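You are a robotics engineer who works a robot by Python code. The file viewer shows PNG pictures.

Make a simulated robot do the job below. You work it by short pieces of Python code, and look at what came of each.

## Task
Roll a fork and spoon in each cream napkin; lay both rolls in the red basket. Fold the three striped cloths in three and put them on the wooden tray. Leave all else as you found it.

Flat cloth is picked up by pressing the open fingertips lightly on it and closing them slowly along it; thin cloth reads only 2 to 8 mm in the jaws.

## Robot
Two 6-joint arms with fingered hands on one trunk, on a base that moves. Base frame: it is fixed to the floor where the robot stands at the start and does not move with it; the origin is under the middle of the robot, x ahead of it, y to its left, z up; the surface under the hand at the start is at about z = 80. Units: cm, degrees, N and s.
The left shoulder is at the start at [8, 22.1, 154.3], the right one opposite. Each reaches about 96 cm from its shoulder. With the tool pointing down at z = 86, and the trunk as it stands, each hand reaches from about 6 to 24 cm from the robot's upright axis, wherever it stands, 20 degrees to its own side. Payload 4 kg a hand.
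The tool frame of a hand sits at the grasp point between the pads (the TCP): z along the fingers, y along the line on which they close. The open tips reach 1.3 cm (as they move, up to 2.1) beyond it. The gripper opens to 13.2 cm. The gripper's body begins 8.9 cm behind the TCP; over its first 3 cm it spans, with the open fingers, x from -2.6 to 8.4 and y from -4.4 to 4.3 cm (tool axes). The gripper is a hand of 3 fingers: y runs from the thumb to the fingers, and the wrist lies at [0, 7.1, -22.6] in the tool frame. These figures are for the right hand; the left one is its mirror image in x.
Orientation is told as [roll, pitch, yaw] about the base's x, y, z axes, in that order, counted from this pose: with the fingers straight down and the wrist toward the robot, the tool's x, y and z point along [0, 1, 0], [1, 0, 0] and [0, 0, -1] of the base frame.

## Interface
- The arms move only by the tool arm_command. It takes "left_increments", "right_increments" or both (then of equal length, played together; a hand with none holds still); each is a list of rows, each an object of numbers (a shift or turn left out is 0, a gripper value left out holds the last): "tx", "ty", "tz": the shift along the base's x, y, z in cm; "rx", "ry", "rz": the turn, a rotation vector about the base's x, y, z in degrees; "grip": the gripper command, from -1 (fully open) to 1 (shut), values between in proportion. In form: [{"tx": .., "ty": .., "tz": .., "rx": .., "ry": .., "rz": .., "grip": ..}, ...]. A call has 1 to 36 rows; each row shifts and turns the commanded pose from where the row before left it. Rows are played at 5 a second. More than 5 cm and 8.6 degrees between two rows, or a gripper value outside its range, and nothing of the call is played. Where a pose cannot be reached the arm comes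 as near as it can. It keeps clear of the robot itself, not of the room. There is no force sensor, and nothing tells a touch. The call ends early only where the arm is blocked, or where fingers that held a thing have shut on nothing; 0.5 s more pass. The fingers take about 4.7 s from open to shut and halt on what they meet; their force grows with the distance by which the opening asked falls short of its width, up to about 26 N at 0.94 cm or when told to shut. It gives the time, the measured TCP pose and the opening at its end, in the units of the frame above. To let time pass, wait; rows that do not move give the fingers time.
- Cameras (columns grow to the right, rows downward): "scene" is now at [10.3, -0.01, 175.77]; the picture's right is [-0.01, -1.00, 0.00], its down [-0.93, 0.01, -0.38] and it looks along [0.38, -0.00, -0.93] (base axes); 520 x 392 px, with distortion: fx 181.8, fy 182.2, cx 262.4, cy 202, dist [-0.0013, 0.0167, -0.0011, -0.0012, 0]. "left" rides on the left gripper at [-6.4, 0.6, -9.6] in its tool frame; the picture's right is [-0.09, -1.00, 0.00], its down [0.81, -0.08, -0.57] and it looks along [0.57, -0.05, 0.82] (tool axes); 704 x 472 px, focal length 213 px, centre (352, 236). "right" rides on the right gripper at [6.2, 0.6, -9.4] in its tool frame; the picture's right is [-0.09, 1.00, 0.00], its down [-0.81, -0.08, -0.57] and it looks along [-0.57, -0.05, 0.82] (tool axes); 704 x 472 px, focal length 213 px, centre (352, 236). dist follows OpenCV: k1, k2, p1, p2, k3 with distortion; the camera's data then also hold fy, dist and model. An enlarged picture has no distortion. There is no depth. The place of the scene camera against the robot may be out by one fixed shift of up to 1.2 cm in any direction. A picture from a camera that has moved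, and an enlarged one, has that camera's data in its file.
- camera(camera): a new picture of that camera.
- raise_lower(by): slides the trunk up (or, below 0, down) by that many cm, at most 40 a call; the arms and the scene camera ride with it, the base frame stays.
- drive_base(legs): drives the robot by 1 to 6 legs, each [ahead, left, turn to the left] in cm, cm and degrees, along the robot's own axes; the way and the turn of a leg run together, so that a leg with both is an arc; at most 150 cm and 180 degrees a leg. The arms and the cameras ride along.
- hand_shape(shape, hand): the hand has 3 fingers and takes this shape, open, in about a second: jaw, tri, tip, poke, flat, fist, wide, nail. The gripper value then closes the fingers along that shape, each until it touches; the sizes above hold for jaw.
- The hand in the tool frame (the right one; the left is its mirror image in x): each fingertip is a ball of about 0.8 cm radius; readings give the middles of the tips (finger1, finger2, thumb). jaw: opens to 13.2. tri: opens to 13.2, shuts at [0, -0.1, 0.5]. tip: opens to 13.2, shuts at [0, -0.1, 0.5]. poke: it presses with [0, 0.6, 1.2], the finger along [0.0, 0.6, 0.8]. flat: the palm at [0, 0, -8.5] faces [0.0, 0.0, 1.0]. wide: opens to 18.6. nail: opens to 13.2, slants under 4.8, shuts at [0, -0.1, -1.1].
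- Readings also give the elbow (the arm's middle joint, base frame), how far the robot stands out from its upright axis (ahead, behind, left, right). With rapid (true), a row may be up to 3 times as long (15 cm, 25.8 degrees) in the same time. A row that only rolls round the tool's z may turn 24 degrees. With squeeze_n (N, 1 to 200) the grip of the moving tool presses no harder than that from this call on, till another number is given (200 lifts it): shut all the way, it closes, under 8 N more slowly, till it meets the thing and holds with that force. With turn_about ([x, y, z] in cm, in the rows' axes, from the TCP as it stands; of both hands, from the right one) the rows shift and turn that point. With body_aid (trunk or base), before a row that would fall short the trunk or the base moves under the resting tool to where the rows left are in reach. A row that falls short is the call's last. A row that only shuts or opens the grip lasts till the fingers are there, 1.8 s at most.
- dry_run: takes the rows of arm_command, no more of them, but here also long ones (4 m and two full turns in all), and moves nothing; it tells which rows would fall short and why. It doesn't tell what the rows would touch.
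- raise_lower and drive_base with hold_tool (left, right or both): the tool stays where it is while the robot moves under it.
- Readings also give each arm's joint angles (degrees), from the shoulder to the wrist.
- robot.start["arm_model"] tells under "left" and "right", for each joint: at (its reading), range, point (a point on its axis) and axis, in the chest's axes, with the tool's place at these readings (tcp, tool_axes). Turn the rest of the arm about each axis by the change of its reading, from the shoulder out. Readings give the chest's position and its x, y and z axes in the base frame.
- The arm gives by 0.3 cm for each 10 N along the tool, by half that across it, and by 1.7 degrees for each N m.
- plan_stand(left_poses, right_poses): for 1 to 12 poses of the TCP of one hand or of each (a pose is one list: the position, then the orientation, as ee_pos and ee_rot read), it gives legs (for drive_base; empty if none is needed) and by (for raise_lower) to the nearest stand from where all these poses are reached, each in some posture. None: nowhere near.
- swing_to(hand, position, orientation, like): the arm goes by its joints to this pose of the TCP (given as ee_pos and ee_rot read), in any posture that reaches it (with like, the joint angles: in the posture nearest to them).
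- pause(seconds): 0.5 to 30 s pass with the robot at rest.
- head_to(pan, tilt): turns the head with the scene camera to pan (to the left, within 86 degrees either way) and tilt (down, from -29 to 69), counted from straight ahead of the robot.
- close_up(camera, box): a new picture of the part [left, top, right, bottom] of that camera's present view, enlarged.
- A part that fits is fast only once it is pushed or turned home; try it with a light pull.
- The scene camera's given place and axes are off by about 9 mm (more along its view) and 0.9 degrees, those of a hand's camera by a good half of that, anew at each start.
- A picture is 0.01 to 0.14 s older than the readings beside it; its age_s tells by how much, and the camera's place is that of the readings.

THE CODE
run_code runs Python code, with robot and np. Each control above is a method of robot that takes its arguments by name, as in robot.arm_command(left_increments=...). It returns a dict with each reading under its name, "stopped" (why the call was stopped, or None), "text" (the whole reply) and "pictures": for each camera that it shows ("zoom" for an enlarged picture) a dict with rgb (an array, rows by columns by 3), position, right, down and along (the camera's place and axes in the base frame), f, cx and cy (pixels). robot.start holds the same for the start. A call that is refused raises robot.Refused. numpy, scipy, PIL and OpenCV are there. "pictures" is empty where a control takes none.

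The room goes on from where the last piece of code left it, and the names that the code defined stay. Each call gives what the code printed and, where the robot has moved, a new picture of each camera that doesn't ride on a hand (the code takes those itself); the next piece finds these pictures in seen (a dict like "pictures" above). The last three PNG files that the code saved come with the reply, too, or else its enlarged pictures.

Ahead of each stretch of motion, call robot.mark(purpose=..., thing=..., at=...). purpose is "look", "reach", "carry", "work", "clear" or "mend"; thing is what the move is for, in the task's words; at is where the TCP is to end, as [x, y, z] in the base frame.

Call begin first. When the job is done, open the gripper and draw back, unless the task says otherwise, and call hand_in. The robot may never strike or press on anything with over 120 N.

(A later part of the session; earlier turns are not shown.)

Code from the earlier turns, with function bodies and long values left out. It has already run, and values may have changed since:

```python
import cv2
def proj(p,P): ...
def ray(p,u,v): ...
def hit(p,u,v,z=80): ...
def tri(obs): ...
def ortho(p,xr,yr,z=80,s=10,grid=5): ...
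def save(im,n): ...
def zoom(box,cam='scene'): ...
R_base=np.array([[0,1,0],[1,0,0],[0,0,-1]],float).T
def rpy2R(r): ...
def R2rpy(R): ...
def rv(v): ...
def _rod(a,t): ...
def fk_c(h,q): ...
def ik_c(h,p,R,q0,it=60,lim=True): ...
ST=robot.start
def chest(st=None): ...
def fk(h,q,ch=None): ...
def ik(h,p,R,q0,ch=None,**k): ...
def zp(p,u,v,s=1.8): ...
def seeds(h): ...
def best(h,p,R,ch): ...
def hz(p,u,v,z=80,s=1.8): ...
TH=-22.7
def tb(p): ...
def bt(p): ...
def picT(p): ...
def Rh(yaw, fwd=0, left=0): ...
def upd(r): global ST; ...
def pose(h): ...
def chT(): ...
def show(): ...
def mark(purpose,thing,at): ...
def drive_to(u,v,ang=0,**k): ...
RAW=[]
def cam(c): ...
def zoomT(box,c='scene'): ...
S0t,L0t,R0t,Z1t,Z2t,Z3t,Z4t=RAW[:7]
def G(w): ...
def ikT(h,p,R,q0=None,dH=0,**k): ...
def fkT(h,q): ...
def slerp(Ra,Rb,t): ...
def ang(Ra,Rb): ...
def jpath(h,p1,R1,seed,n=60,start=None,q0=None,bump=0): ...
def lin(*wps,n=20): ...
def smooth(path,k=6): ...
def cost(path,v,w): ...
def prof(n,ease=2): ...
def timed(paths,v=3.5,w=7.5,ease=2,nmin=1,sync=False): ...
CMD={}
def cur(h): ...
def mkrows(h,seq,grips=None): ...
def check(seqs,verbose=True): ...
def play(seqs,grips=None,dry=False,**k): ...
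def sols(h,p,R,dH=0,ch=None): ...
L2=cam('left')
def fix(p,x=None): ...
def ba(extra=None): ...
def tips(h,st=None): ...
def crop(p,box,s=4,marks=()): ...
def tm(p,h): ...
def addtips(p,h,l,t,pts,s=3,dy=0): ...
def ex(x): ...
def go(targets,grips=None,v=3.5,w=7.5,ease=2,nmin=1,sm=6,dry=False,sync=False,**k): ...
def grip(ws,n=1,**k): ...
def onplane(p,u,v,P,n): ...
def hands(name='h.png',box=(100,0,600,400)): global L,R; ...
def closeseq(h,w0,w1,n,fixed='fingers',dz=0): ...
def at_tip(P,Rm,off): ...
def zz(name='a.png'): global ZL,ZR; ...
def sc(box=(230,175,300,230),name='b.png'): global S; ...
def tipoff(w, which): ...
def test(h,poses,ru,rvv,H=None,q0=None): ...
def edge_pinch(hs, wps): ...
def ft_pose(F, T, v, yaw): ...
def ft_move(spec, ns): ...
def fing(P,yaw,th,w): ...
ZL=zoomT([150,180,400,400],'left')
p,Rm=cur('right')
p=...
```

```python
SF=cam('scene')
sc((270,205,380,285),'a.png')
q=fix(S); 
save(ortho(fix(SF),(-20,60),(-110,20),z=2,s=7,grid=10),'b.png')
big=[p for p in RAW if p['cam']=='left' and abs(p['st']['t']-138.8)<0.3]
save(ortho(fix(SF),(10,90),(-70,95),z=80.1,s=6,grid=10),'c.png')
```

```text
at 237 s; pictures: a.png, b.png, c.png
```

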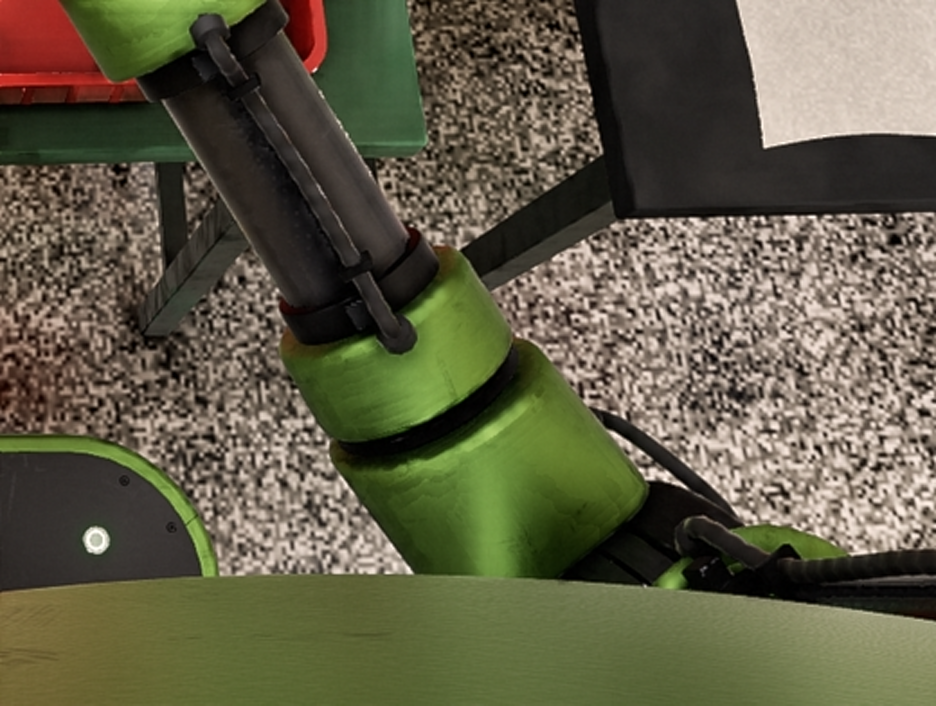

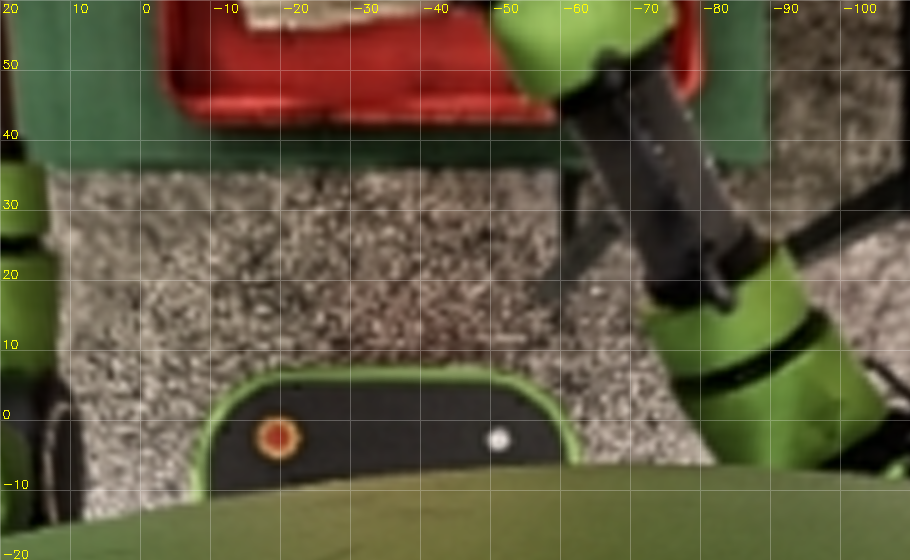

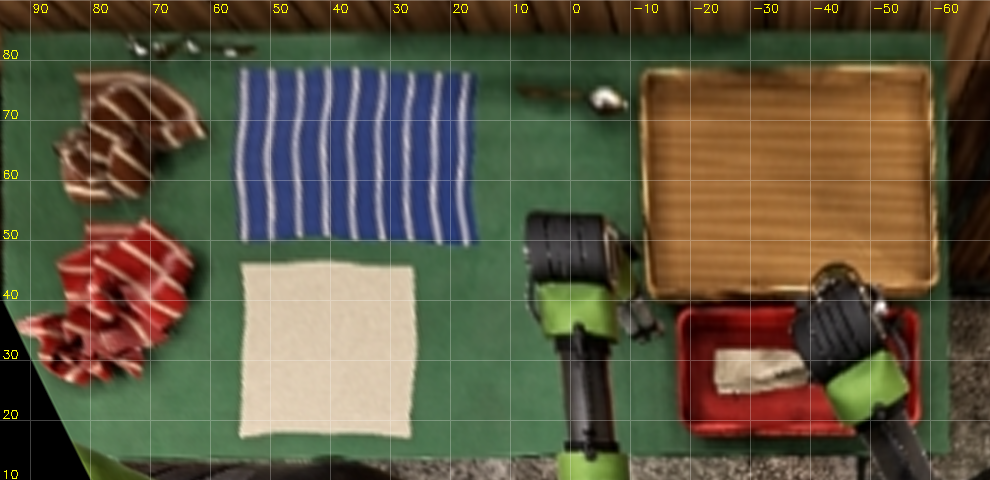

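```python
mark('reach','spoon',[72.2,-1.3,80.2])
go({'right':[([32,-50,106],Rh(168))],'left':[([30,1,108],Rh(-140))]},v=3,w=6)
def drive_legs(pts,**k):
    x,y,a=ST['robot x, y, heading']; p=np.array([x,y,0.]); legs=[]
    for i,(u,v) in enumerate(pts):
        th=(TH-a) if i==0 else 0
        d=rv([0,0,-(a+th/2)])@(tb([u,v,0])-p); legs.append([float(d[0]),float(d[1]),float(th)]); a+=th; p=tb([u,v,0])
    r=upd(robot.drive_base(legs=legs,**k)); CMD.clear(); return r
drive_legs([(-19,-15),(-3,15)]); show()
upd(robot.raise_lower(by=-7)); CMD.clear()
upd(robot.hand_shape(shape='nail',hand='right'))
go({'right':[([66,-1,92],Rh(171)),([72.2,-1.3,85],Rh(171))]},{'right':2.8},v=2.0,nmin=18)
R=cam('right'); save(R['rgb'],'r.png'); save(ortho(fix(R),(64,80),(-12,12),z=81.5,s=36,grid=2),'a.png'); show()
```

```text
right at [ 31.94 -49.95 105.99] off [-0.06  0.05 -0.01] ang 0.4 w 4.28 t 239.6
left at [ 30.     1.04 108.  ] off [0.   0.04 0.  ] ang 0.1 w 3.04 t 239.6
left [ 45.87  51.83 108.14] [  -0.1    0.3 -139.6] w 3.04 jaw q [16.6, 9.3, 0.0, 126.3, -15.3, -97.6, -163.3]
right [ 48.2    0.89 106.  ] [ -0.1   0.2 168.6] w 4.28 jaw q [-15.1, 8.2, 0.0, 123.5, -16.7, -94.3, -160.6]
robot [-2.78 15.31] -0.1 H 145.27 t 243.3
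right at [72.2  -1.32 84.98] off [ 0.   -0.02 -0.02] ang 0.4 w 2.76 t 249.8
left [ 46.    52.12 101.03] [   0.     0.2 -139.6] w 3.04 jaw q [16.6, 9.3, 0.0, 126.4, -15.3, -97.6, -163.3]
right [72.2  -1.32 84.98] [  0.3  -0.1 170.8] w 2.76 nail q [-6.8, 37.8, 0.0, 53.1, -12.8, -52.8, -160.1]
robot [-2.76 15.36] -0.1 H 138.26 t 249.8
at 250 s; pictures: scene, r.png, a.png
```

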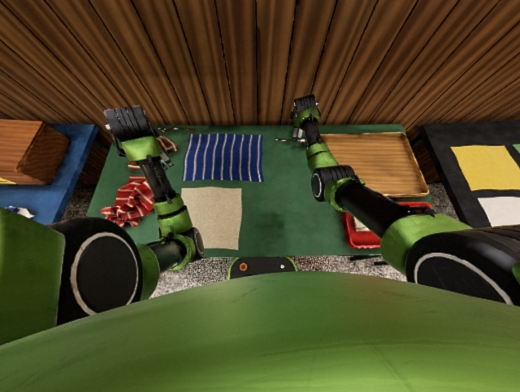

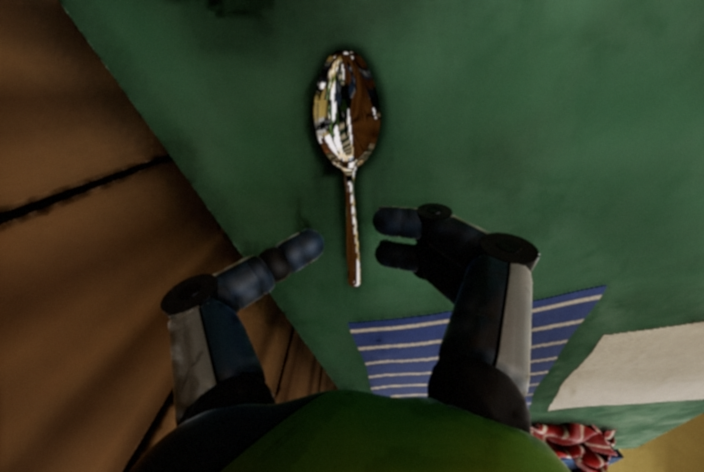

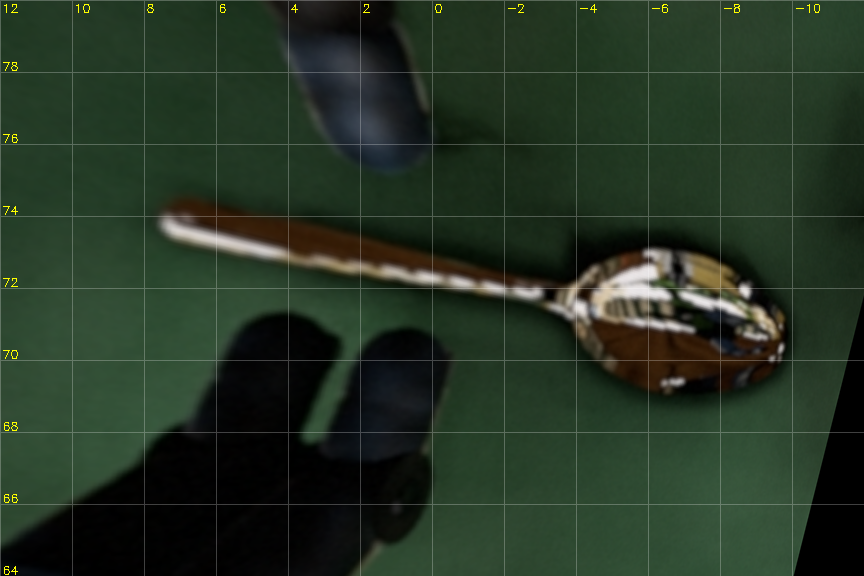

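```python
go({'right':[([72.15,-1.35,80.2],Rh(170))]},v=1.3,ease=1)
grip({'right':0},squeeze_n=5); print(ST['right_fingertips'])
R21=cam('right')
mark('carry','spoon',[25.7,38.1,80.6])
go({'right':[([72.15,-1.35,83.2],Rh(170))]},v=0.8,ease=0); print(ST['right_fingertips'])
R22=cam('right'); save(np.hstack([R21['rgb'][:,150:550],R22['rgb'][:,150:550]]),'r.png')
```

```text
right at [72.14 -1.37 80.13] off [-0.01 -0.02 -0.07] ang 0.2 w 2.76 t 251.7
right at [72.12 -1.39 80.11] off [-0.03 -0.04 -0.09] ang 0.3 w 0.3 t 253.3
[[1.18, 0.96, -1.09], [-1.24, 0.9, -1.04], [-0.03, -1.0, -1.15]]
right at [72.1  -1.38 83.14] off [-0.05 -0.03 -0.06] ang 0.2 w 0.28 t 254.7
[[1.19, 0.92, -1.09], [-1.24, 0.9, -1.01], [-0.03, -1.0, -1.15]]
at 255 s; pictures: scene, r.png
```

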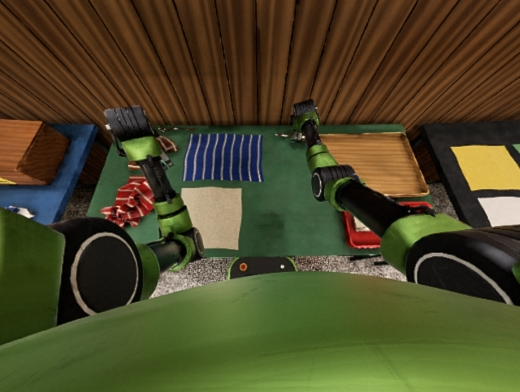

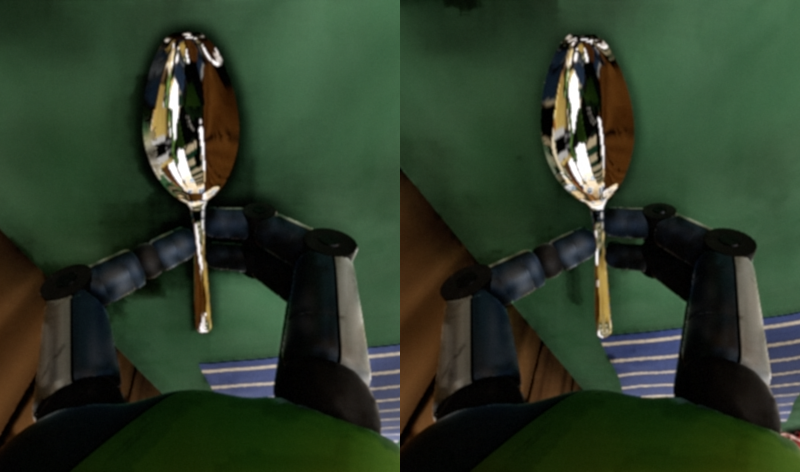

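```python
go({'right':[([70,-1,90],Rh(170)),([48,4,97],Rh(175))],'left':[([52,38,101],Rh(-160))]},v=3,w=5)
drive_legs([(-2,47)]); show()
sq=go({'right':[([32,38,90],Rh(180)),([25.7,38.1,86],Rh(180)),([25.7,38.1,83],Rh(180))]},v=2.6,w=5,dry=True)
play(sq)
R=cam('right'); save(R['rgb'],'r.png'); save(ortho(fix(R),(12,48),(22,58),z=80.25,s=24,grid=2),'a.png')
```

```text
right at [47.96  3.84 97.01] off [-0.04 -0.16  0.01] ang 0.2 w 0.3 t 257.9
left at [ 52.03  38.   101.04] off [0.03 0.   0.04] ang 0.2 w 3.04 t 257.9
left [ 52.75  69.63 101.03] [   0.    -0.1 -160. ] w 3.04 jaw q [-2.1, 13.7, 0.0, 120.2, -14.1, -95.8, -164.2]
right [48.84 35.49 97.01] [ -0.1   0.1 175. ] w 0.0 nail q [-18.1, 6.6, 0.0, 121.6, -14.6, -90.3, -162.0]
robot [-1.84 46.58] 0.1 H 138.26 t 261.0
right n 14 err 0.01 margin 10.2 jump 4.9 [ -47.  -30.    0.  129.  -30.  -72. -131.] zmin 83.0
right at [25.75 38.15 82.97] off [ 0.05  0.05 -0.03] ang 0.1 w 0.0 t 265.0
at 265 s; pictures: scene, r.png, a.png
```

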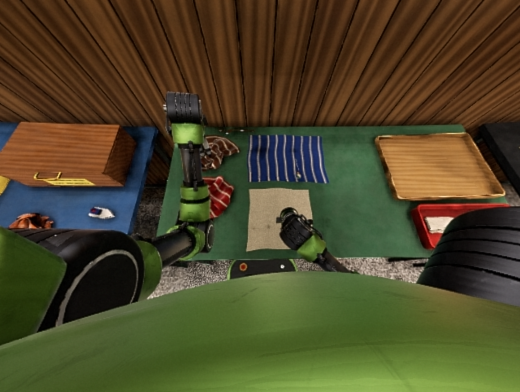

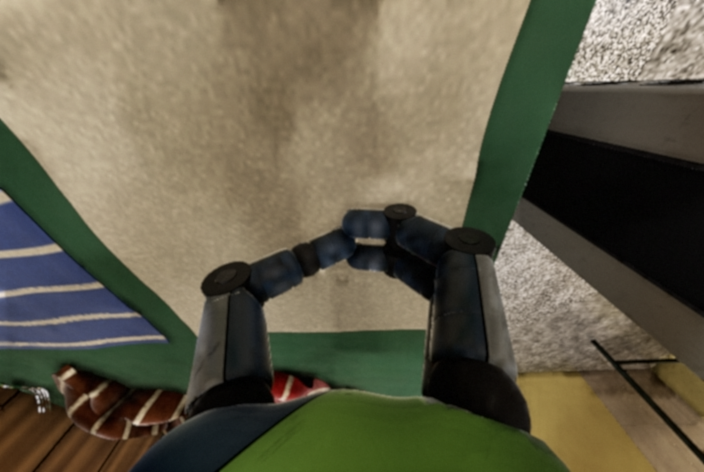

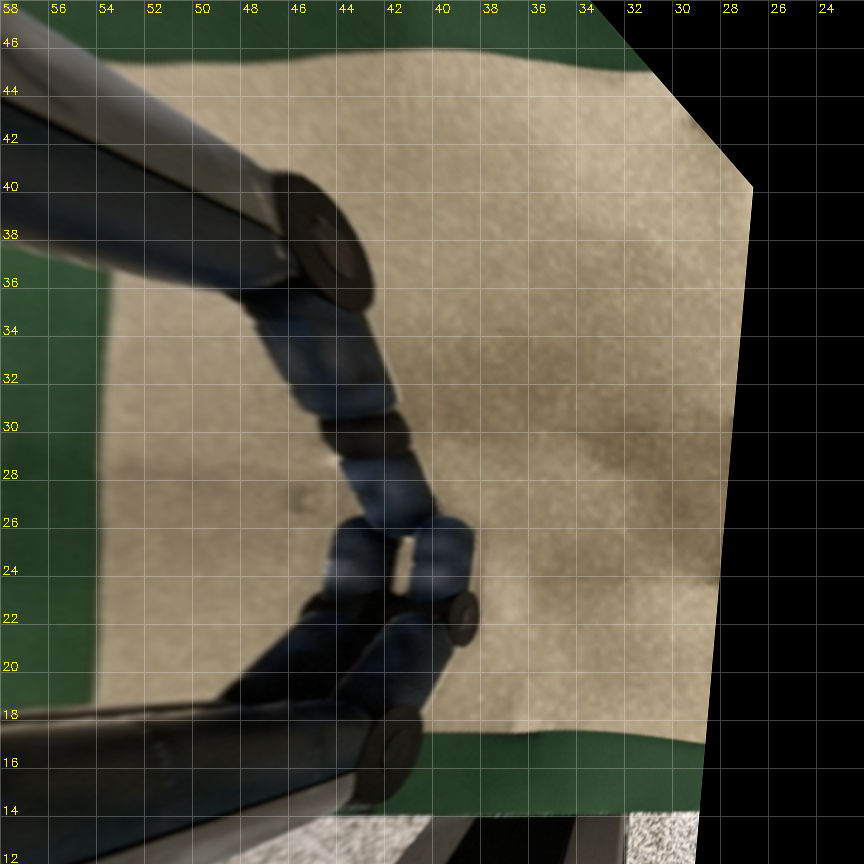

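```python
sc((240,125,340,200),'b.png'); save(ortho(fix(S),(40,82),(10,58),z=80.8,s=20,grid=2),'a.png')
```

```text
at 265 s; pictures: b.png, a.png
```

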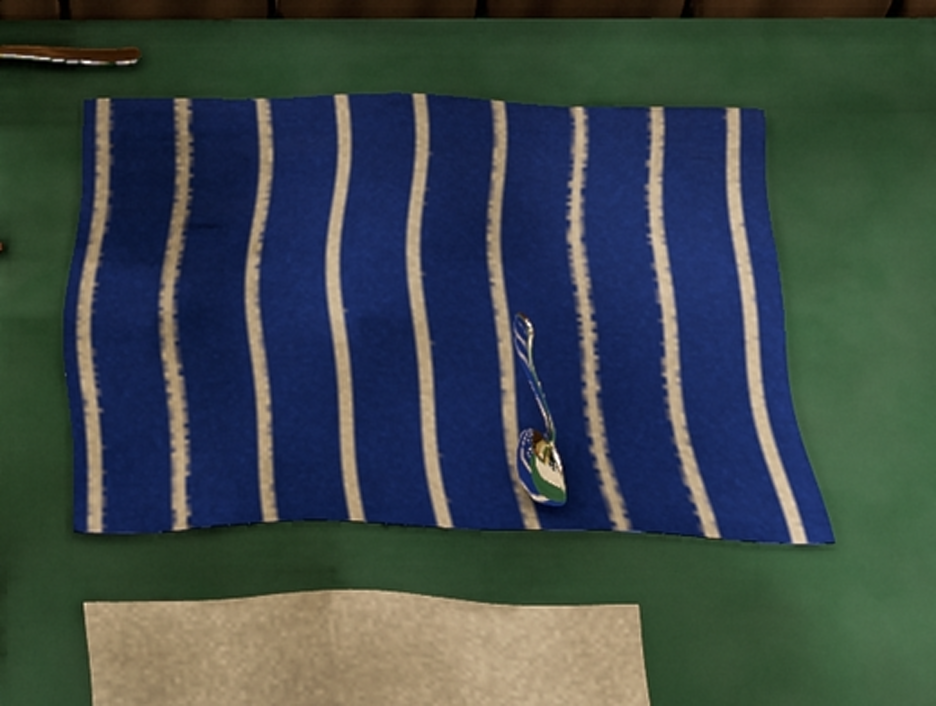

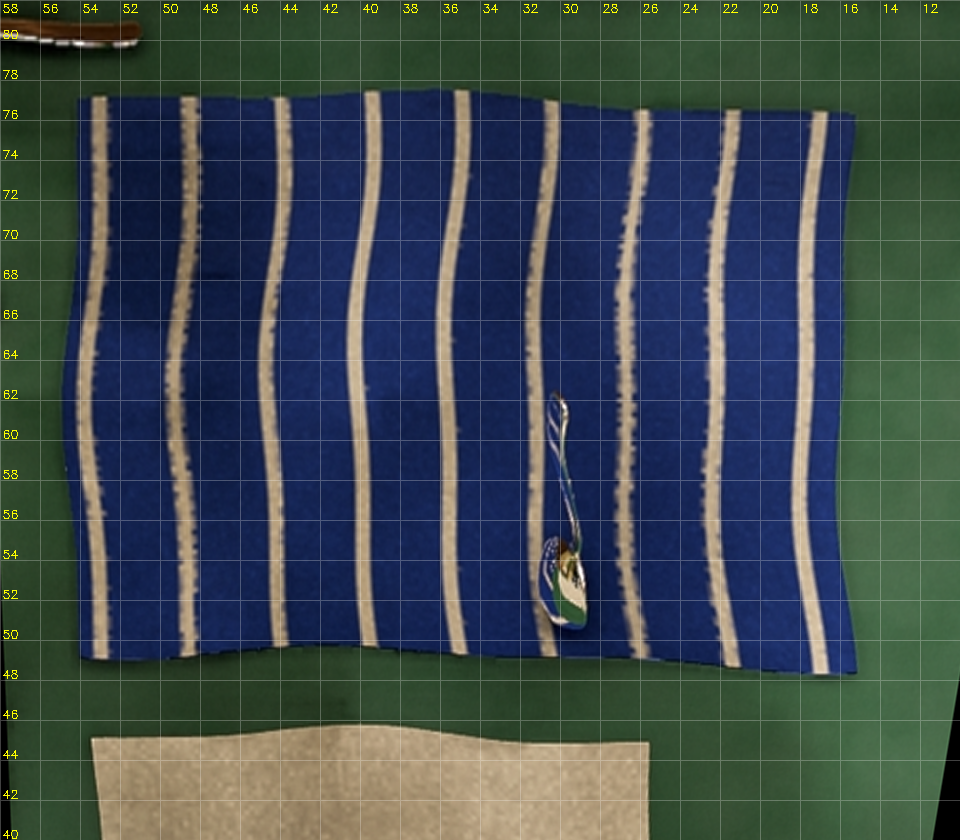

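```python
L=cam('left'); uv=proj(fix(L),[54,30,84]); print(uv)
ZL=zoomT([uv[0]-90,uv[1]-60,uv[0]+90,uv[1]+60],'left'); save(ZL['rgb'],'l.png'); save(L['rgb'],'a.png')
sc((280,150,320,185),'b.png')
```

```text
[278.79901318 327.21094502]
at 265 s; pictures: l.png, a.png, b.png
```

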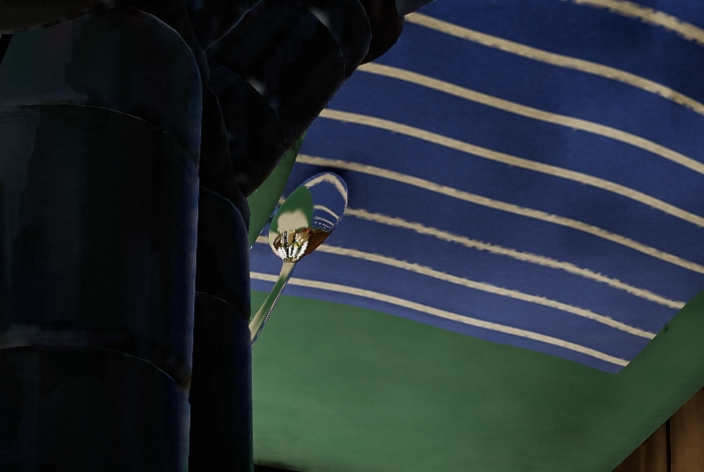

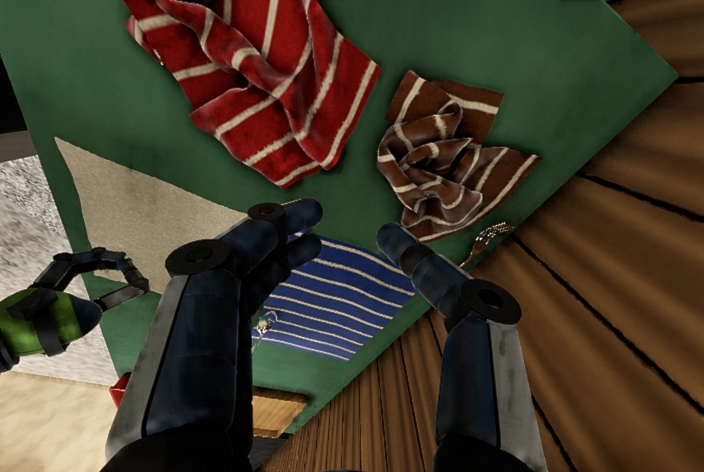

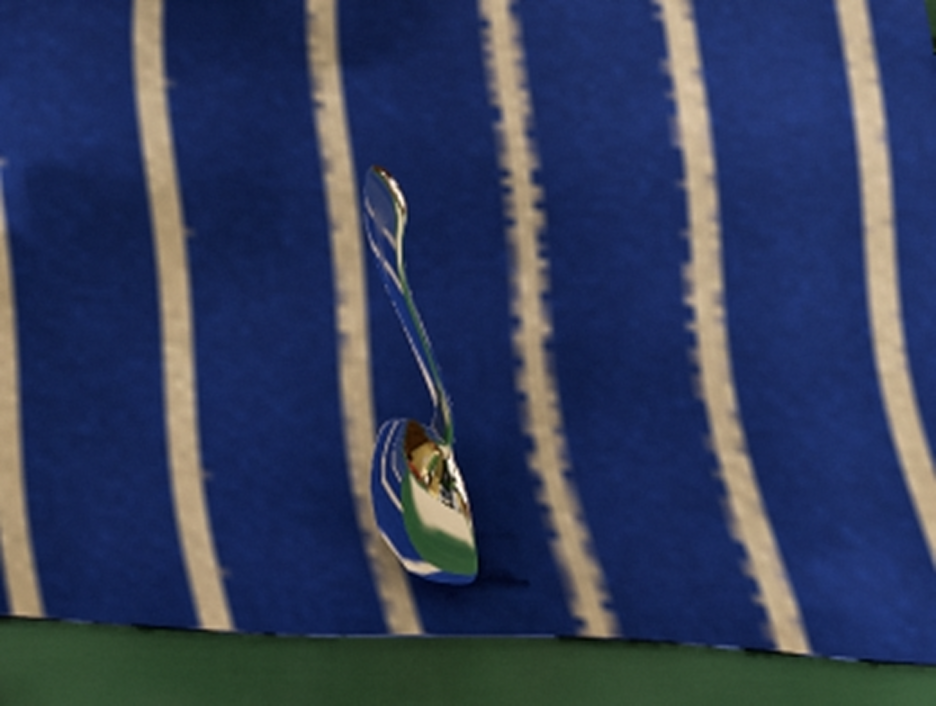

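```python
tip_,e1=tri([(fix(ZL),332,174),zp(fix(S),465,583)]); neck_,e2=tri([(fix(ZL),290,262),zp(fix(S),446,440)])
print(tip_,e1,neck_,e2,np.linalg.norm(neck_-tip_))
# handle end: on the scene ray, 18.7 from tip
q=zp(fix(S),380,168); r=ray(*q); o=q[0]['position']
for t in np.arange(70,90,0.02):
    X=o+r*t
    if abs(np.linalg.norm(X-tip_)-18.7)<0.012: print(X,proj(fix(ZL),X),np.linalg.norm(X-neck_))
for a,b in (((270,305),(415,310)),((255,335),(400,270))): print(tri([(fix(ZL),*a),zp(fix(S),*b)]))
print('bowl sides',[np.round(tri([(fix(ZL),*a),zp(fix(S),*b)])[0],2) for a,b in (((346,205),(376,480)),((272,215),(478,540)),((272,215),(376,480)),((346,205),(478,540)))])
```

```text
[51.53318764 28.6169752  79.55875288] [0.24079887585391904, 0.24079887585390639] [51.10466648 30.49993705 86.44726998] [0.031631189324051436, 0.031631189324059145] 7.154078796854622
[50.51571992 33.95401879 97.45891238] [195.70678967 480.1780341 ] 11.555682899677823
[50.52714749 33.9503864  97.44290562] [196.17309296 479.78821073] 11.538766493534963
(array([51.407785  , 32.03037311, 89.98409864]), [0.6593413699886396, 0.6593413699886594])
(array([51.23568695, 32.67504198, 91.73093393]), [0.6680982676679941, 0.6680982676680026])
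bowl sides [array([52.62, 31.23, 82.8 ]), array([49.63, 29.52, 83.89]), array([49.86, 32.25, 85.67]), array([52.55, 28.32, 80.76])]
at 265 s; pictures: none, as the robot has not moved
```

```python
tp=np.array([51.45,28.85,80.2]); nk=np.array([51.1,30.5,86.4]); ax_=(nk-tp)/np.linalg.norm(nk-tp)
def drawfit(p,s):
    im=cv2.resize(p['rgb'],None,fx=s,fy=s,interpolation=cv2.INTER_CUBIC); q=fix(p)
    for phi,col in ((-20,(255,0,0)),(0,(255,255,0)),(20,(0,255,255))):
        wv=rv([0,0,phi])@np.array([1.,0,0]); wv-=ax_*(wv@ax_); wv/=np.linalg.norm(wv)
        P=np.array([(tp+nk)/2+ax_*3.15*np.cos(t)+wv*2.1*np.sin(t) for t in np.linspace(0,6.29,50)])
        cv2.polylines(im,[((proj(q,P)+.5)*s).astype(np.int32)],True,col,1)
    return im
a=drawfit(S,2.7)[550:950,450:850]; b=drawfit(ZL,3)[450:850,720:1120]; save(np.hstack([a,b]),'a.png')
def frame(z,y):
    z=np.array(z,float); z/=np.linalg.norm(z); y=np.array(y,float); y-=z*(y@z); y/=np.linalg.norm(y); return np.c_[np.cross(y,z),y,z]
for z,y in (((0.8,0,-0.6),(0,1,0)),((0.8,0,-0.6),(0,-1,0)),((0,0.8,-0.6),(-1,0,0)),((0,0.8,-0.6),(1,0,0))):
    print(z,y,'R',sols('right',[51,31,88.3],frame(z,y)),'L',sols('left',[51,31,88.3],frame(z,y)))
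print('L from left',sols('left',[51,31,88.3],frame((0,-0.95,-0.3),(-1,0,0))))
```

```text
(0.8, 0, -0.6) (0, 1, 0) R [array([-26.6, -11.8,   0. , 109.7, -59.9, -78.9, -41. ])] L [array([-48.3,   4.1,   0. ,  93.2,  -2.9, -34.8, 119.1])]
(0.8, 0, -0.6) (0, -1, 0) R [array([  1. , -16.8,   0. , 113.9,  50.9, -57.5,  55.6])] L [array([ -58.6,   22.8,    0. ,   67.8,  -61.8, -103.6,  -19.3])]
(0, 0.8, -0.6) (-1, 0, 0) R [] L []
(0, 0.8, -0.6) (1, 0, 0) R [] L []
L from left []
at 265 s; pictures: a.png
```

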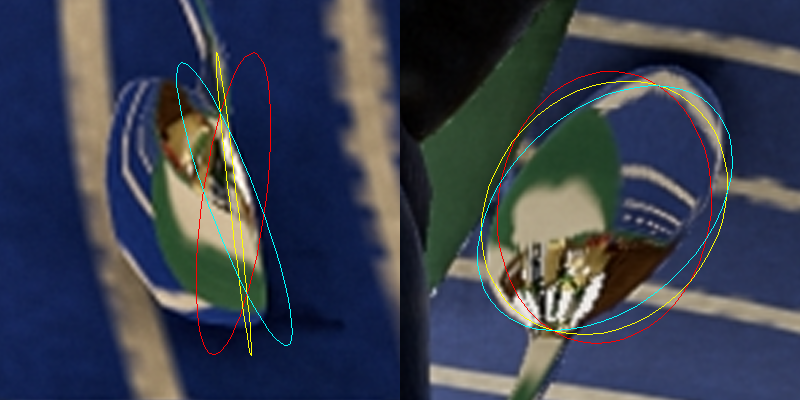

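```python
hd=np.array([50.5,33.95,97.5])-nk; hd/=np.linalg.norm(hd)
ny=np.array([-0.1,1,0.]); ny-=hd*(ny@hd); ny/=np.linalg.norm(ny)
z0=np.cross(ny,hd); z0*=np.sign(z0[0]); zz_=z0*np.cos(np.radians(24))-hd*np.sin(np.radians(24))
Rg=frame(zz_,ny); Pg=nk+hd*3.0-ny*0.2-zz_*0.35; print(Pg,zz_,ny)
pre=Pg-zz_*5.5
pth,q1=jpath('right',pre,Rg,[-26,-12,0,110,-60,-79,-41],bump=5); print(q1)
sq=timed({'right':pth},v=2.5,w=7); check(sq); print(np.round([p for p,_ in sq['right']][::2],1).tolist())
print('cam',pre+Rg@[8.4,0,-9.4],'wrist',pre+Rg@[0,7.1,-22.6],'elbow',fkT('right',q1)[2][2])
r=play(sq,dry=True)
```

```text
[50.63756054 31.20964746 89.44945851] [ 0.92974143 -0.02968356 -0.36701465] [-0.08809491  0.94986579 -0.29999044]
[-38.225325   -22.66667184   0.         111.26036815 -85.04371944 -77.60186222 -27.65386692]
right n 17 err 0.01 margin 16.7 jump 8.7 [-38. -23.   0. 111. -85. -78. -28.] zmin 83.2
[[26.1, 38.1, 83.2], [28.1, 37.7, 84.5], [30.8, 37.0, 86.1], [33.7, 36.2, 87.5], [36.8, 35.2, 88.6], [39.7, 34.0, 89.5], [42.4, 32.9, 90.3], [44.6, 31.8, 91.0], [45.5, 31.4, 91.5]]
cam [33.78124984 29.03746897 87.52165403] wrist [23.88635241 38.78780273 97.63263797] elbow [ -2.87122762  17.66922425 102.19337916]
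every row is in reach
right fingertips at the last pose, as now bent (base frame): [[52.8, 12.1, 90.6], [53.9, 12.4, 92.8], [52.9, 11.5, 92.0]]
at 265 s; pictures: scene
```

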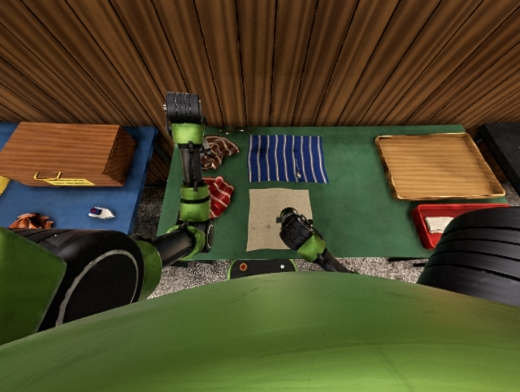

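```python
print(min((p+Rm@[8.6,0,-9.4])[2] for p,Rm in sq['right']))
mark('mend','spoon',Pg)
upd(robot.hand_shape(shape='jaw',hand='right'))
play(sq,{'right':4.5},squeeze_n=200)
R=cam('right'); q=fix(R)
save(crop(R,(200,80,520,420),2,[(q,P,0.85,(255,0,0)) for P in tips('right')]+[(q,nk+hd*t,0.15,(0,255,0)) for t in (0,3,6,9,11.5)]+[(q,tp,0.15,(0,255,255))]),'r.png')
```

```text
87.34309217997104
right at [45.55 31.45 91.42] off [ 0.03  0.07 -0.04] ang 0.2 w 4.42 t 269.8
at 270 s; pictures: scene, r.png
```

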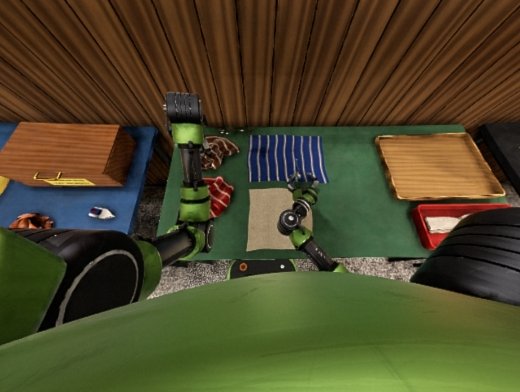

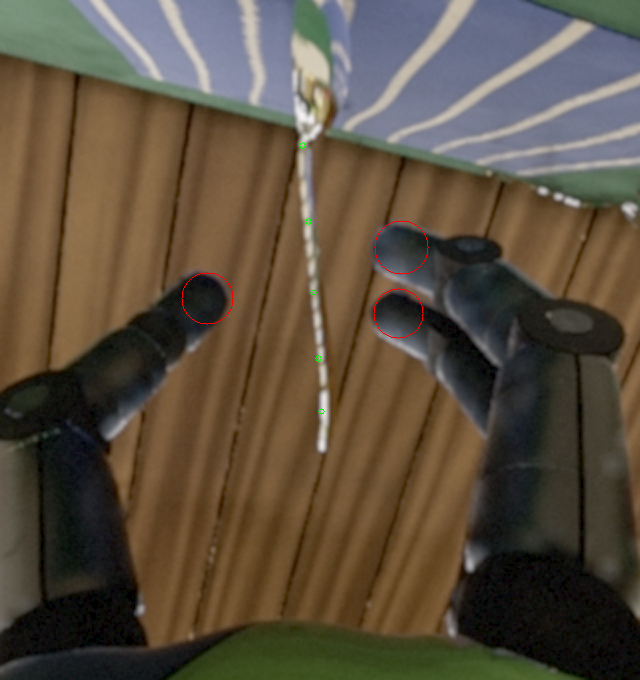

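```python
E,e=tri([(fix(R),360.7,305.5),zp(fix(S),380,168)]); N,e2=tri([(fix(R),353,149.5),zp(fix(S),446,440),(fix(ZL),290,262)])
print(E,e,N,e2,np.linalg.norm(E-N))
```

```text
[49.56234389 34.23016798 98.80482956] [0.028657932662600846, 0.02865793266260048] [51.12245992 30.51723085 86.316643  ] [0.17574877545233003, 0.03949039738885482, 0.14297409324072305] 13.121534505520936
at 270 s; pictures: none, as the robot has not moved
```

```python
Pg2=Pg-zz_*0.2+ny*0.15
go({'right':[(Pg2,Rg)]},{'right':3.0},v=1.2,ease=1)
R23=cam('right')
grip({'right':0},squeeze_n=14); print(ST['right_fingertips'])
R24=cam('right')
go({'right':[(Pg2+hd*3,Rg)]},v=0.7,ease=1); print(ST['right_fingertips'])
R25=cam('right'); save(np.hstack([x['rgb'][:,200:520] for x in (R23,R24,R25)]),'r.png')
ZL=zoomT([189,267,369,387],'left'); save(ZL['rgb'],'l.png')
```

```text
right at [50.49 31.43 89.39] off [ 0.05  0.07 -0.09] ang 0.1 w 2.97 t 271.4
right at [50.49 31.43 89.4 ] off [ 0.05  0.07 -0.08] ang 0.2 w 0.0 t 273.5
[[1.27, 0.58, 0.48], [-1.14, 0.47, 0.28], [-0.05, -0.35, 0.21]]
right at [50.27 32.37 92.27] off [-0.01  0.12 -0.07] ang 0.2 w 0.0 t 275.2
[[1.27, 0.58, 0.48], [-1.14, 0.47, 0.28], [-0.07, -0.42, 0.22]]
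at 275 s; pictures: scene, r.png, l.png
```

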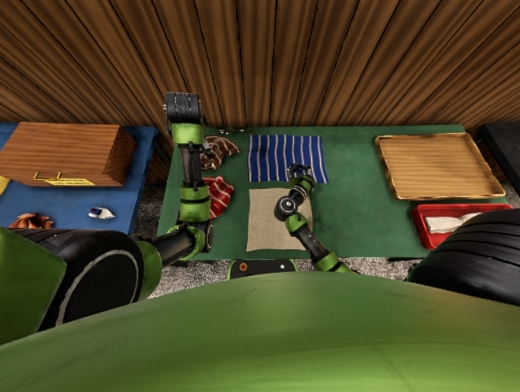

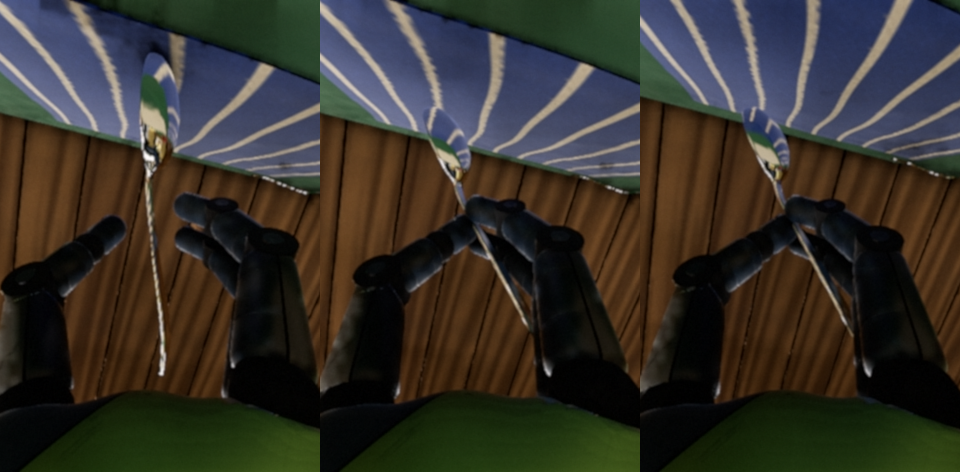

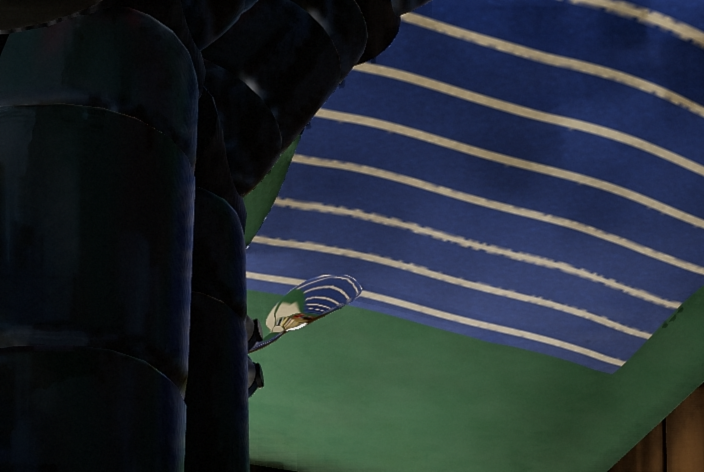

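```python
sc((280,150,320,185),'b.png')
T_,e=tri([(fix(R25),310,108),(fix(ZL),361,285)]); N_,e2=tri([(fix(R25),338,182),(fix(ZL),275,333)])
p,Rm=pose('right'); print(T_,e,N_,e2); print('tool',Rm.T@(T_-p),Rm.T@(N_-p))
ZR=zoomT([280,90,460,360],'right'); save(ZR['rgb'],'r.png')
```

```text
[55.51204055 27.67728642 85.1000322 ] [0.1297095570556019, 0.12970955705559517] [51.78817496 30.89956696 89.95475117] [0.1863945013553698, 0.1863945013553638]
tool [ 5.87338569 -2.75201634  7.66722616] [ 1.94594911 -0.8294799   2.3102066 ]
at 275 s; pictures: b.png, r.png
```

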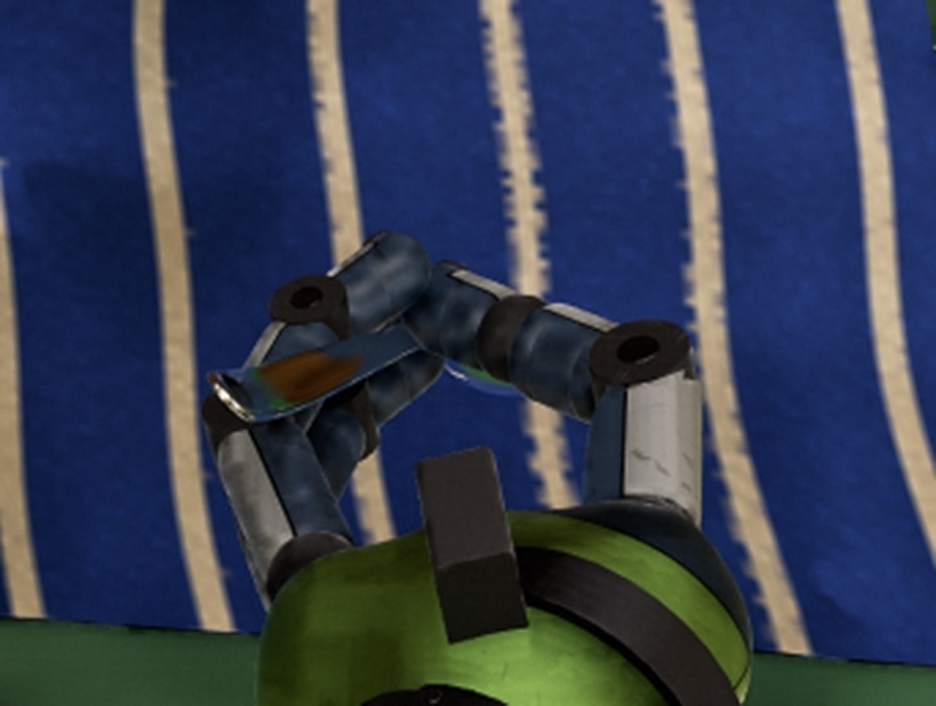

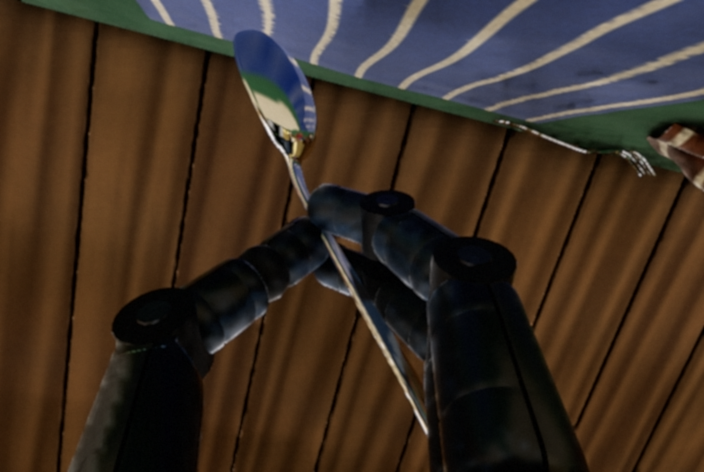

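```python
p,Rm=pose('right'); dT=Rm.T@(T_-N_); dT/=np.linalg.norm(dT); tipT=Rm.T@(T_-p)
def lay(tilt,roll=0):
    Rr=rv([-tilt,0,0])@rv([0,0,180])@R_base
    d=Rr@dT; yaw=-np.degrees(np.arctan2(d[0],-d[1])); Rr=rv([0,0,yaw])@Rr
    d=Rr@dT; Rr=rv(d*roll)@Rr
    return Rr,np.degrees(np.arcsin(-d[2])),yaw
for tilt in (41,47):
    Rr,sl,yw=lay(tilt); print(tilt,sl,yw,Rr@dT,'convex normal',Rr@np.array([0.62,0.77,-0.18]))
    P=np.array([25.7,29.6,0])-Rr@tipT; P[2]=83
    print(P,sols('right',P,Rr)); test('right',[(P,Rr)],-1.84,46.58,q0=[-60,-10,0,110,-20,-90,-110])
```

```text
41 12.242662820044 -16.528364305744002 [ 0.         -0.97725827 -0.21205253] convex normal [-0.83770577 -0.11631674  0.54260432]
[25.75378661 39.45476004 83.        ] [array([ -60.8,   -3.8,    0. ,   99.1,  -53.5, -113.7, -132.8])]
right [25.8 39.5 83. ] e 0.00 mg 1 [ -61.   -4.    0.   99.  -53. -114. -132.] elbow [  7.  25. 101.] wrist [ 23.  56. 100.]
47 6.486007765111091 -16.248932016630636 [ 0.         -0.99359947 -0.11296057] convex normal [-0.82072209 -0.06410898  0.576199  ]
[25.74776325 39.59914406 83.        ] []
right [25.7 39.6 83. ] e 0.68 mg 0 [ -62.   -1.    0.   94.  -56. -115. -135.] elbow [  8.  27. 101.] wrist [24. 57. 98.]
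at 275 s; pictures: none, as the robot has not moved
```

```python
for tilt,roll in ((41,0),(41,-12),(41,12),(36,0)):
    Rr,sl,yw=lay(tilt,roll); P=np.array([25.7,29.6,0])-Rr@tipT; P[2]=83.3
    print(tilt,roll,round(sl,1),'convex',np.round(Rr@np.array([0.62,0.77,-0.18]),2))
    for H in (138.3,146): test('right',[(P,Rr)],-1.84,46.58,H,q0=[-60,-10,0,110,-20,-90,-110])
```

```text
41 0 12.2 convex [-0.84 -0.12  0.54]
right [25.8 39.5 83.3] e 0.00 mg 1 [ -61.   -4.    0.  100.  -54. -114. -133.] elbow [  7.  25. 101.] wrist [ 23.  56. 100.]
right [25.8 39.5 83.3] e 0.02 mg 9 [ -62.   -3.    0.   85.  -50. -106. -122.] elbow [  7.  26. 108.] wrist [ 23.  56. 100.]
41 -12 12.2 convex [-0.7  -0.15  0.7 ]
right [25.7 39.5 83.3] e 0.00 mg 1 [ -58.   -2.    0.   98.  -46. -114. -142.] elbow [  8.  27. 101.] wrist [ 26.  56. 101.]
right [25.7 39.5 83.3] e 0.02 mg 10 [ -58.   -1.    0.   84.  -43. -105. -132.] elbow [  8.  27. 108.] wrist [ 26.  56. 101.]
41 12 12.2 convex [-0.93 -0.08  0.36]
right [25.8 39.5 83.3] e 0.33 mg 0 [ -65.   -6.    0.  100.  -61. -115. -123.] elbow [  6.  25. 101.] wrist [ 21.  56. 100.]
right [25.8 39.5 83.3] e 0.00 mg 6 [ -66.   -4.    0.   85.  -56. -109. -111.] elbow [  7.  26. 108.] wrist [ 21.  56. 100.]
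36 0 17.0 convex [-0.85 -0.15  0.51]
right [25.8 39.3 83.3] e 0.00 mg 2 [ -61.   -7.    0.  104.  -52. -113. -130.] elbow [  6.  24. 101.] wrist [ 23.  54. 102.]
right [25.8 39.3 83.3] e 0.01 mg 11 [ -61.   -6.    0.   90.  -48. -104. -120.] elbow [  6.  25. 108.] wrist [ 23.  54. 102.]
at 275 s; pictures: none, as the robot has not moved
```

```python
Rr,sl,yw=lay(43,-14); P=np.array([25.9,29.6,0])-Rr@tipT; P[2]=83.6
mark('carry','spoon',P)
upd(robot.raise_lower(by=7)); CMD.clear()
pth,q1=jpath('right',P+[0,0,5],Rr,[-58,-1,0,84,-43,-105,-132],bump=2); print(q1)
pth=smooth(pth+lin(pth[-1],(P,Rr),n=12)[1:],5)
sq=timed({'right':pth},v=2.0,w=5.5); print(check(sq)); print('tip z',np.round([(p+Rm@tipT)[2] for p,Rm in sq['right']],1))
r=play(sq,dry=True)
```

```text
[ -56.58589275   -0.04201879    0.           92.06751808  -45.51517625 -112.63275233 -142.06826141]
right n 28 err 0.01 margin 3.9 jump 5.7 [ -57.    1.    0.   82.  -43. -107. -136.] zmin 83.6
True
tip z [91.6 90.7 89.5 88.4 87.4 86.5 85.7 85.  84.5 84.  83.7 83.4 83.3 83.2 83.2 83.3 83.5 83.8 84.1 84.5 84.9 85.4 85.8 86.2 85.8 83.9 82.6 82. ]
every row is in reach
right fingertips at the last pose, as now bent (base frame): [[38.1, 25.7, 84.3], [38.9, 27.3, 82.8], [39.3, 26.1, 83.5]]
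at 277 s; pictures: scene
```

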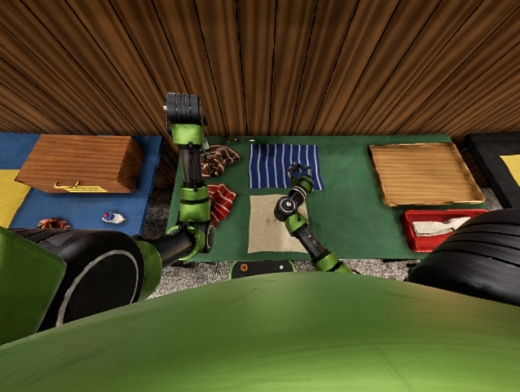

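```python
def armpts(h,q):
    p,Rm,pts=fkT(h,q); sh,el,wr=pts[1],pts[2],pts[4]
    return np.vstack([np.linspace(sh,el,8),np.linspace(el,wr,10),np.linspace(wr,p,8)])
def gap(seqs):
    qs={h:np.array(ST[h+'_joint angles']) for h in ('left','right')}; n=len(next(iter(seqs.values()))); g=999
    for i in range(n):
        for h in seqs: qs[h],_=ikT(h,*seqs[h][i],qs[h])
        a,b=armpts('left',qs['left']),armpts('right',qs['right'])
        g=min(g,np.linalg.norm(a[:,None]-b[None],axis=2).min())
    return round(g,1)
pth,q1=jpath('right',P+[0,0,5],Rr,[-58,-1,0,84,-43,-105,-132],bump=3.5)
pth=smooth(pth+lin(pth[-1],(P,Rr),n=12)[1:],5)
sq=timed({'right':pth},v=2.0,w=5.5); print(check(sq),gap(sq))
if gap(sq)>16:
    play(sq); R=cam('right'); save(R['rgb'],'r.png'); sc((235,185,325,255))
```

```text
right n 28 err 0.01 margin 3.8 jump 6.1 [ -57.    1.    0.   82.  -43. -107. -136.] zmin 83.6
True 15.4
at 277 s; pictures: none, as the robot has not moved
```

```python
play(sq); R=cam('right'); save(R['rgb'],'r.png'); sc((235,185,325,255))
```

```text
right at [25.94 39.55 83.69] off [0.03 0.04 0.09] ang 0.2 w 0.0 t 282.6
at 283 s; pictures: scene, r.png, b.png
```

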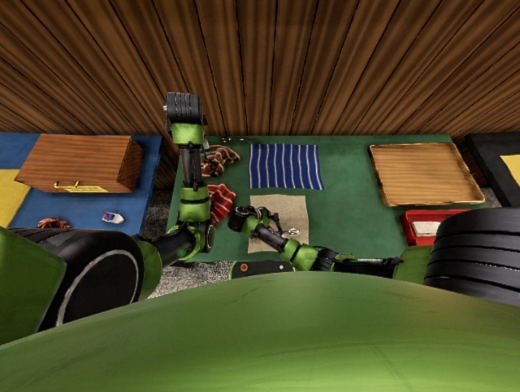

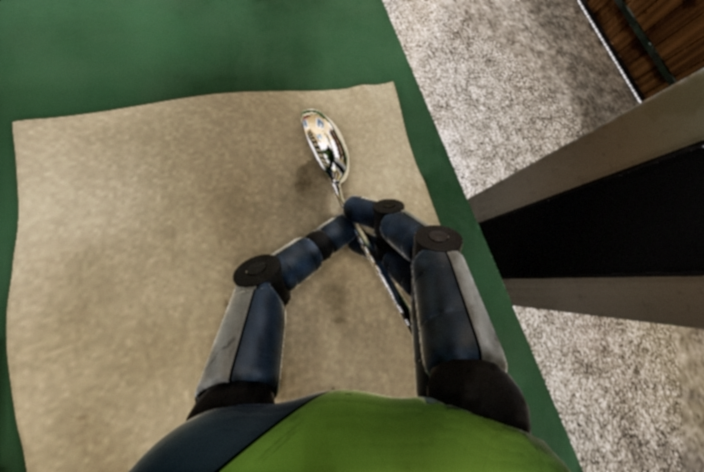

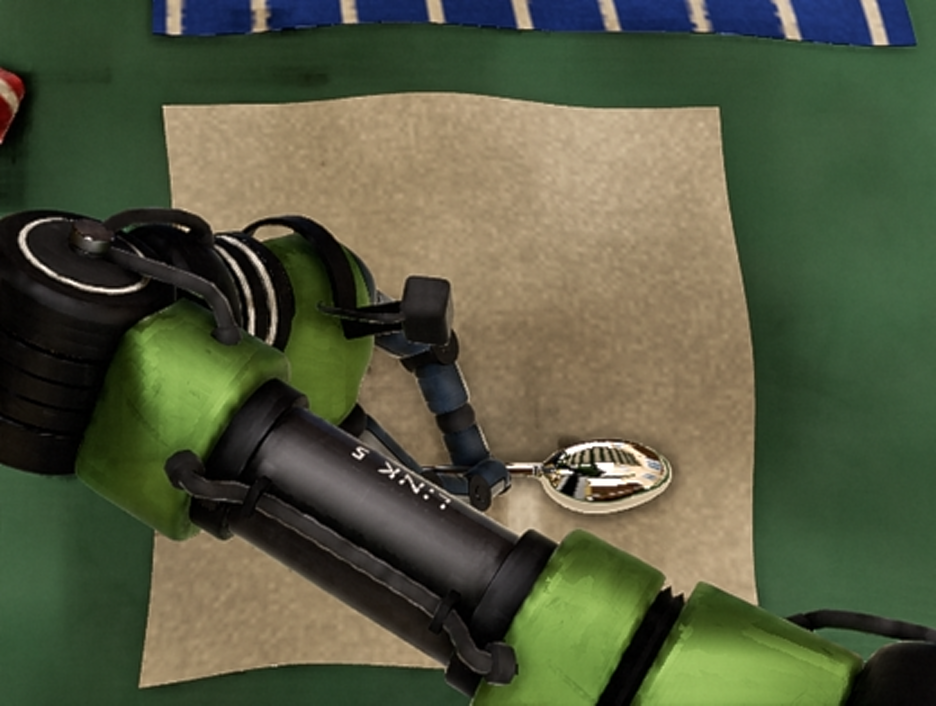

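```python
go({'right':[(P+[0,0,-0.7],Rr)]},v=0.4,ease=0)
mark('clear','spoon',[30,25,95])
play({'right':[cur('right')]*7},{'right':list(np.linspace(0.6,4.2,7))},squeeze_n=200)
R=cam('right'); save(R['rgb'],'r.png'); sc((235,185,325,255))
```

```text
right at [25.91 39.54 82.97] off [0.01 0.03 0.07] ang 0.2 w 0.0 t 283.4
right at [25.9  39.55 82.97] off [0.   0.03 0.07] ang 0.2 w 4.0 t 286.8
at 287 s; pictures: scene, r.png, b.png
```

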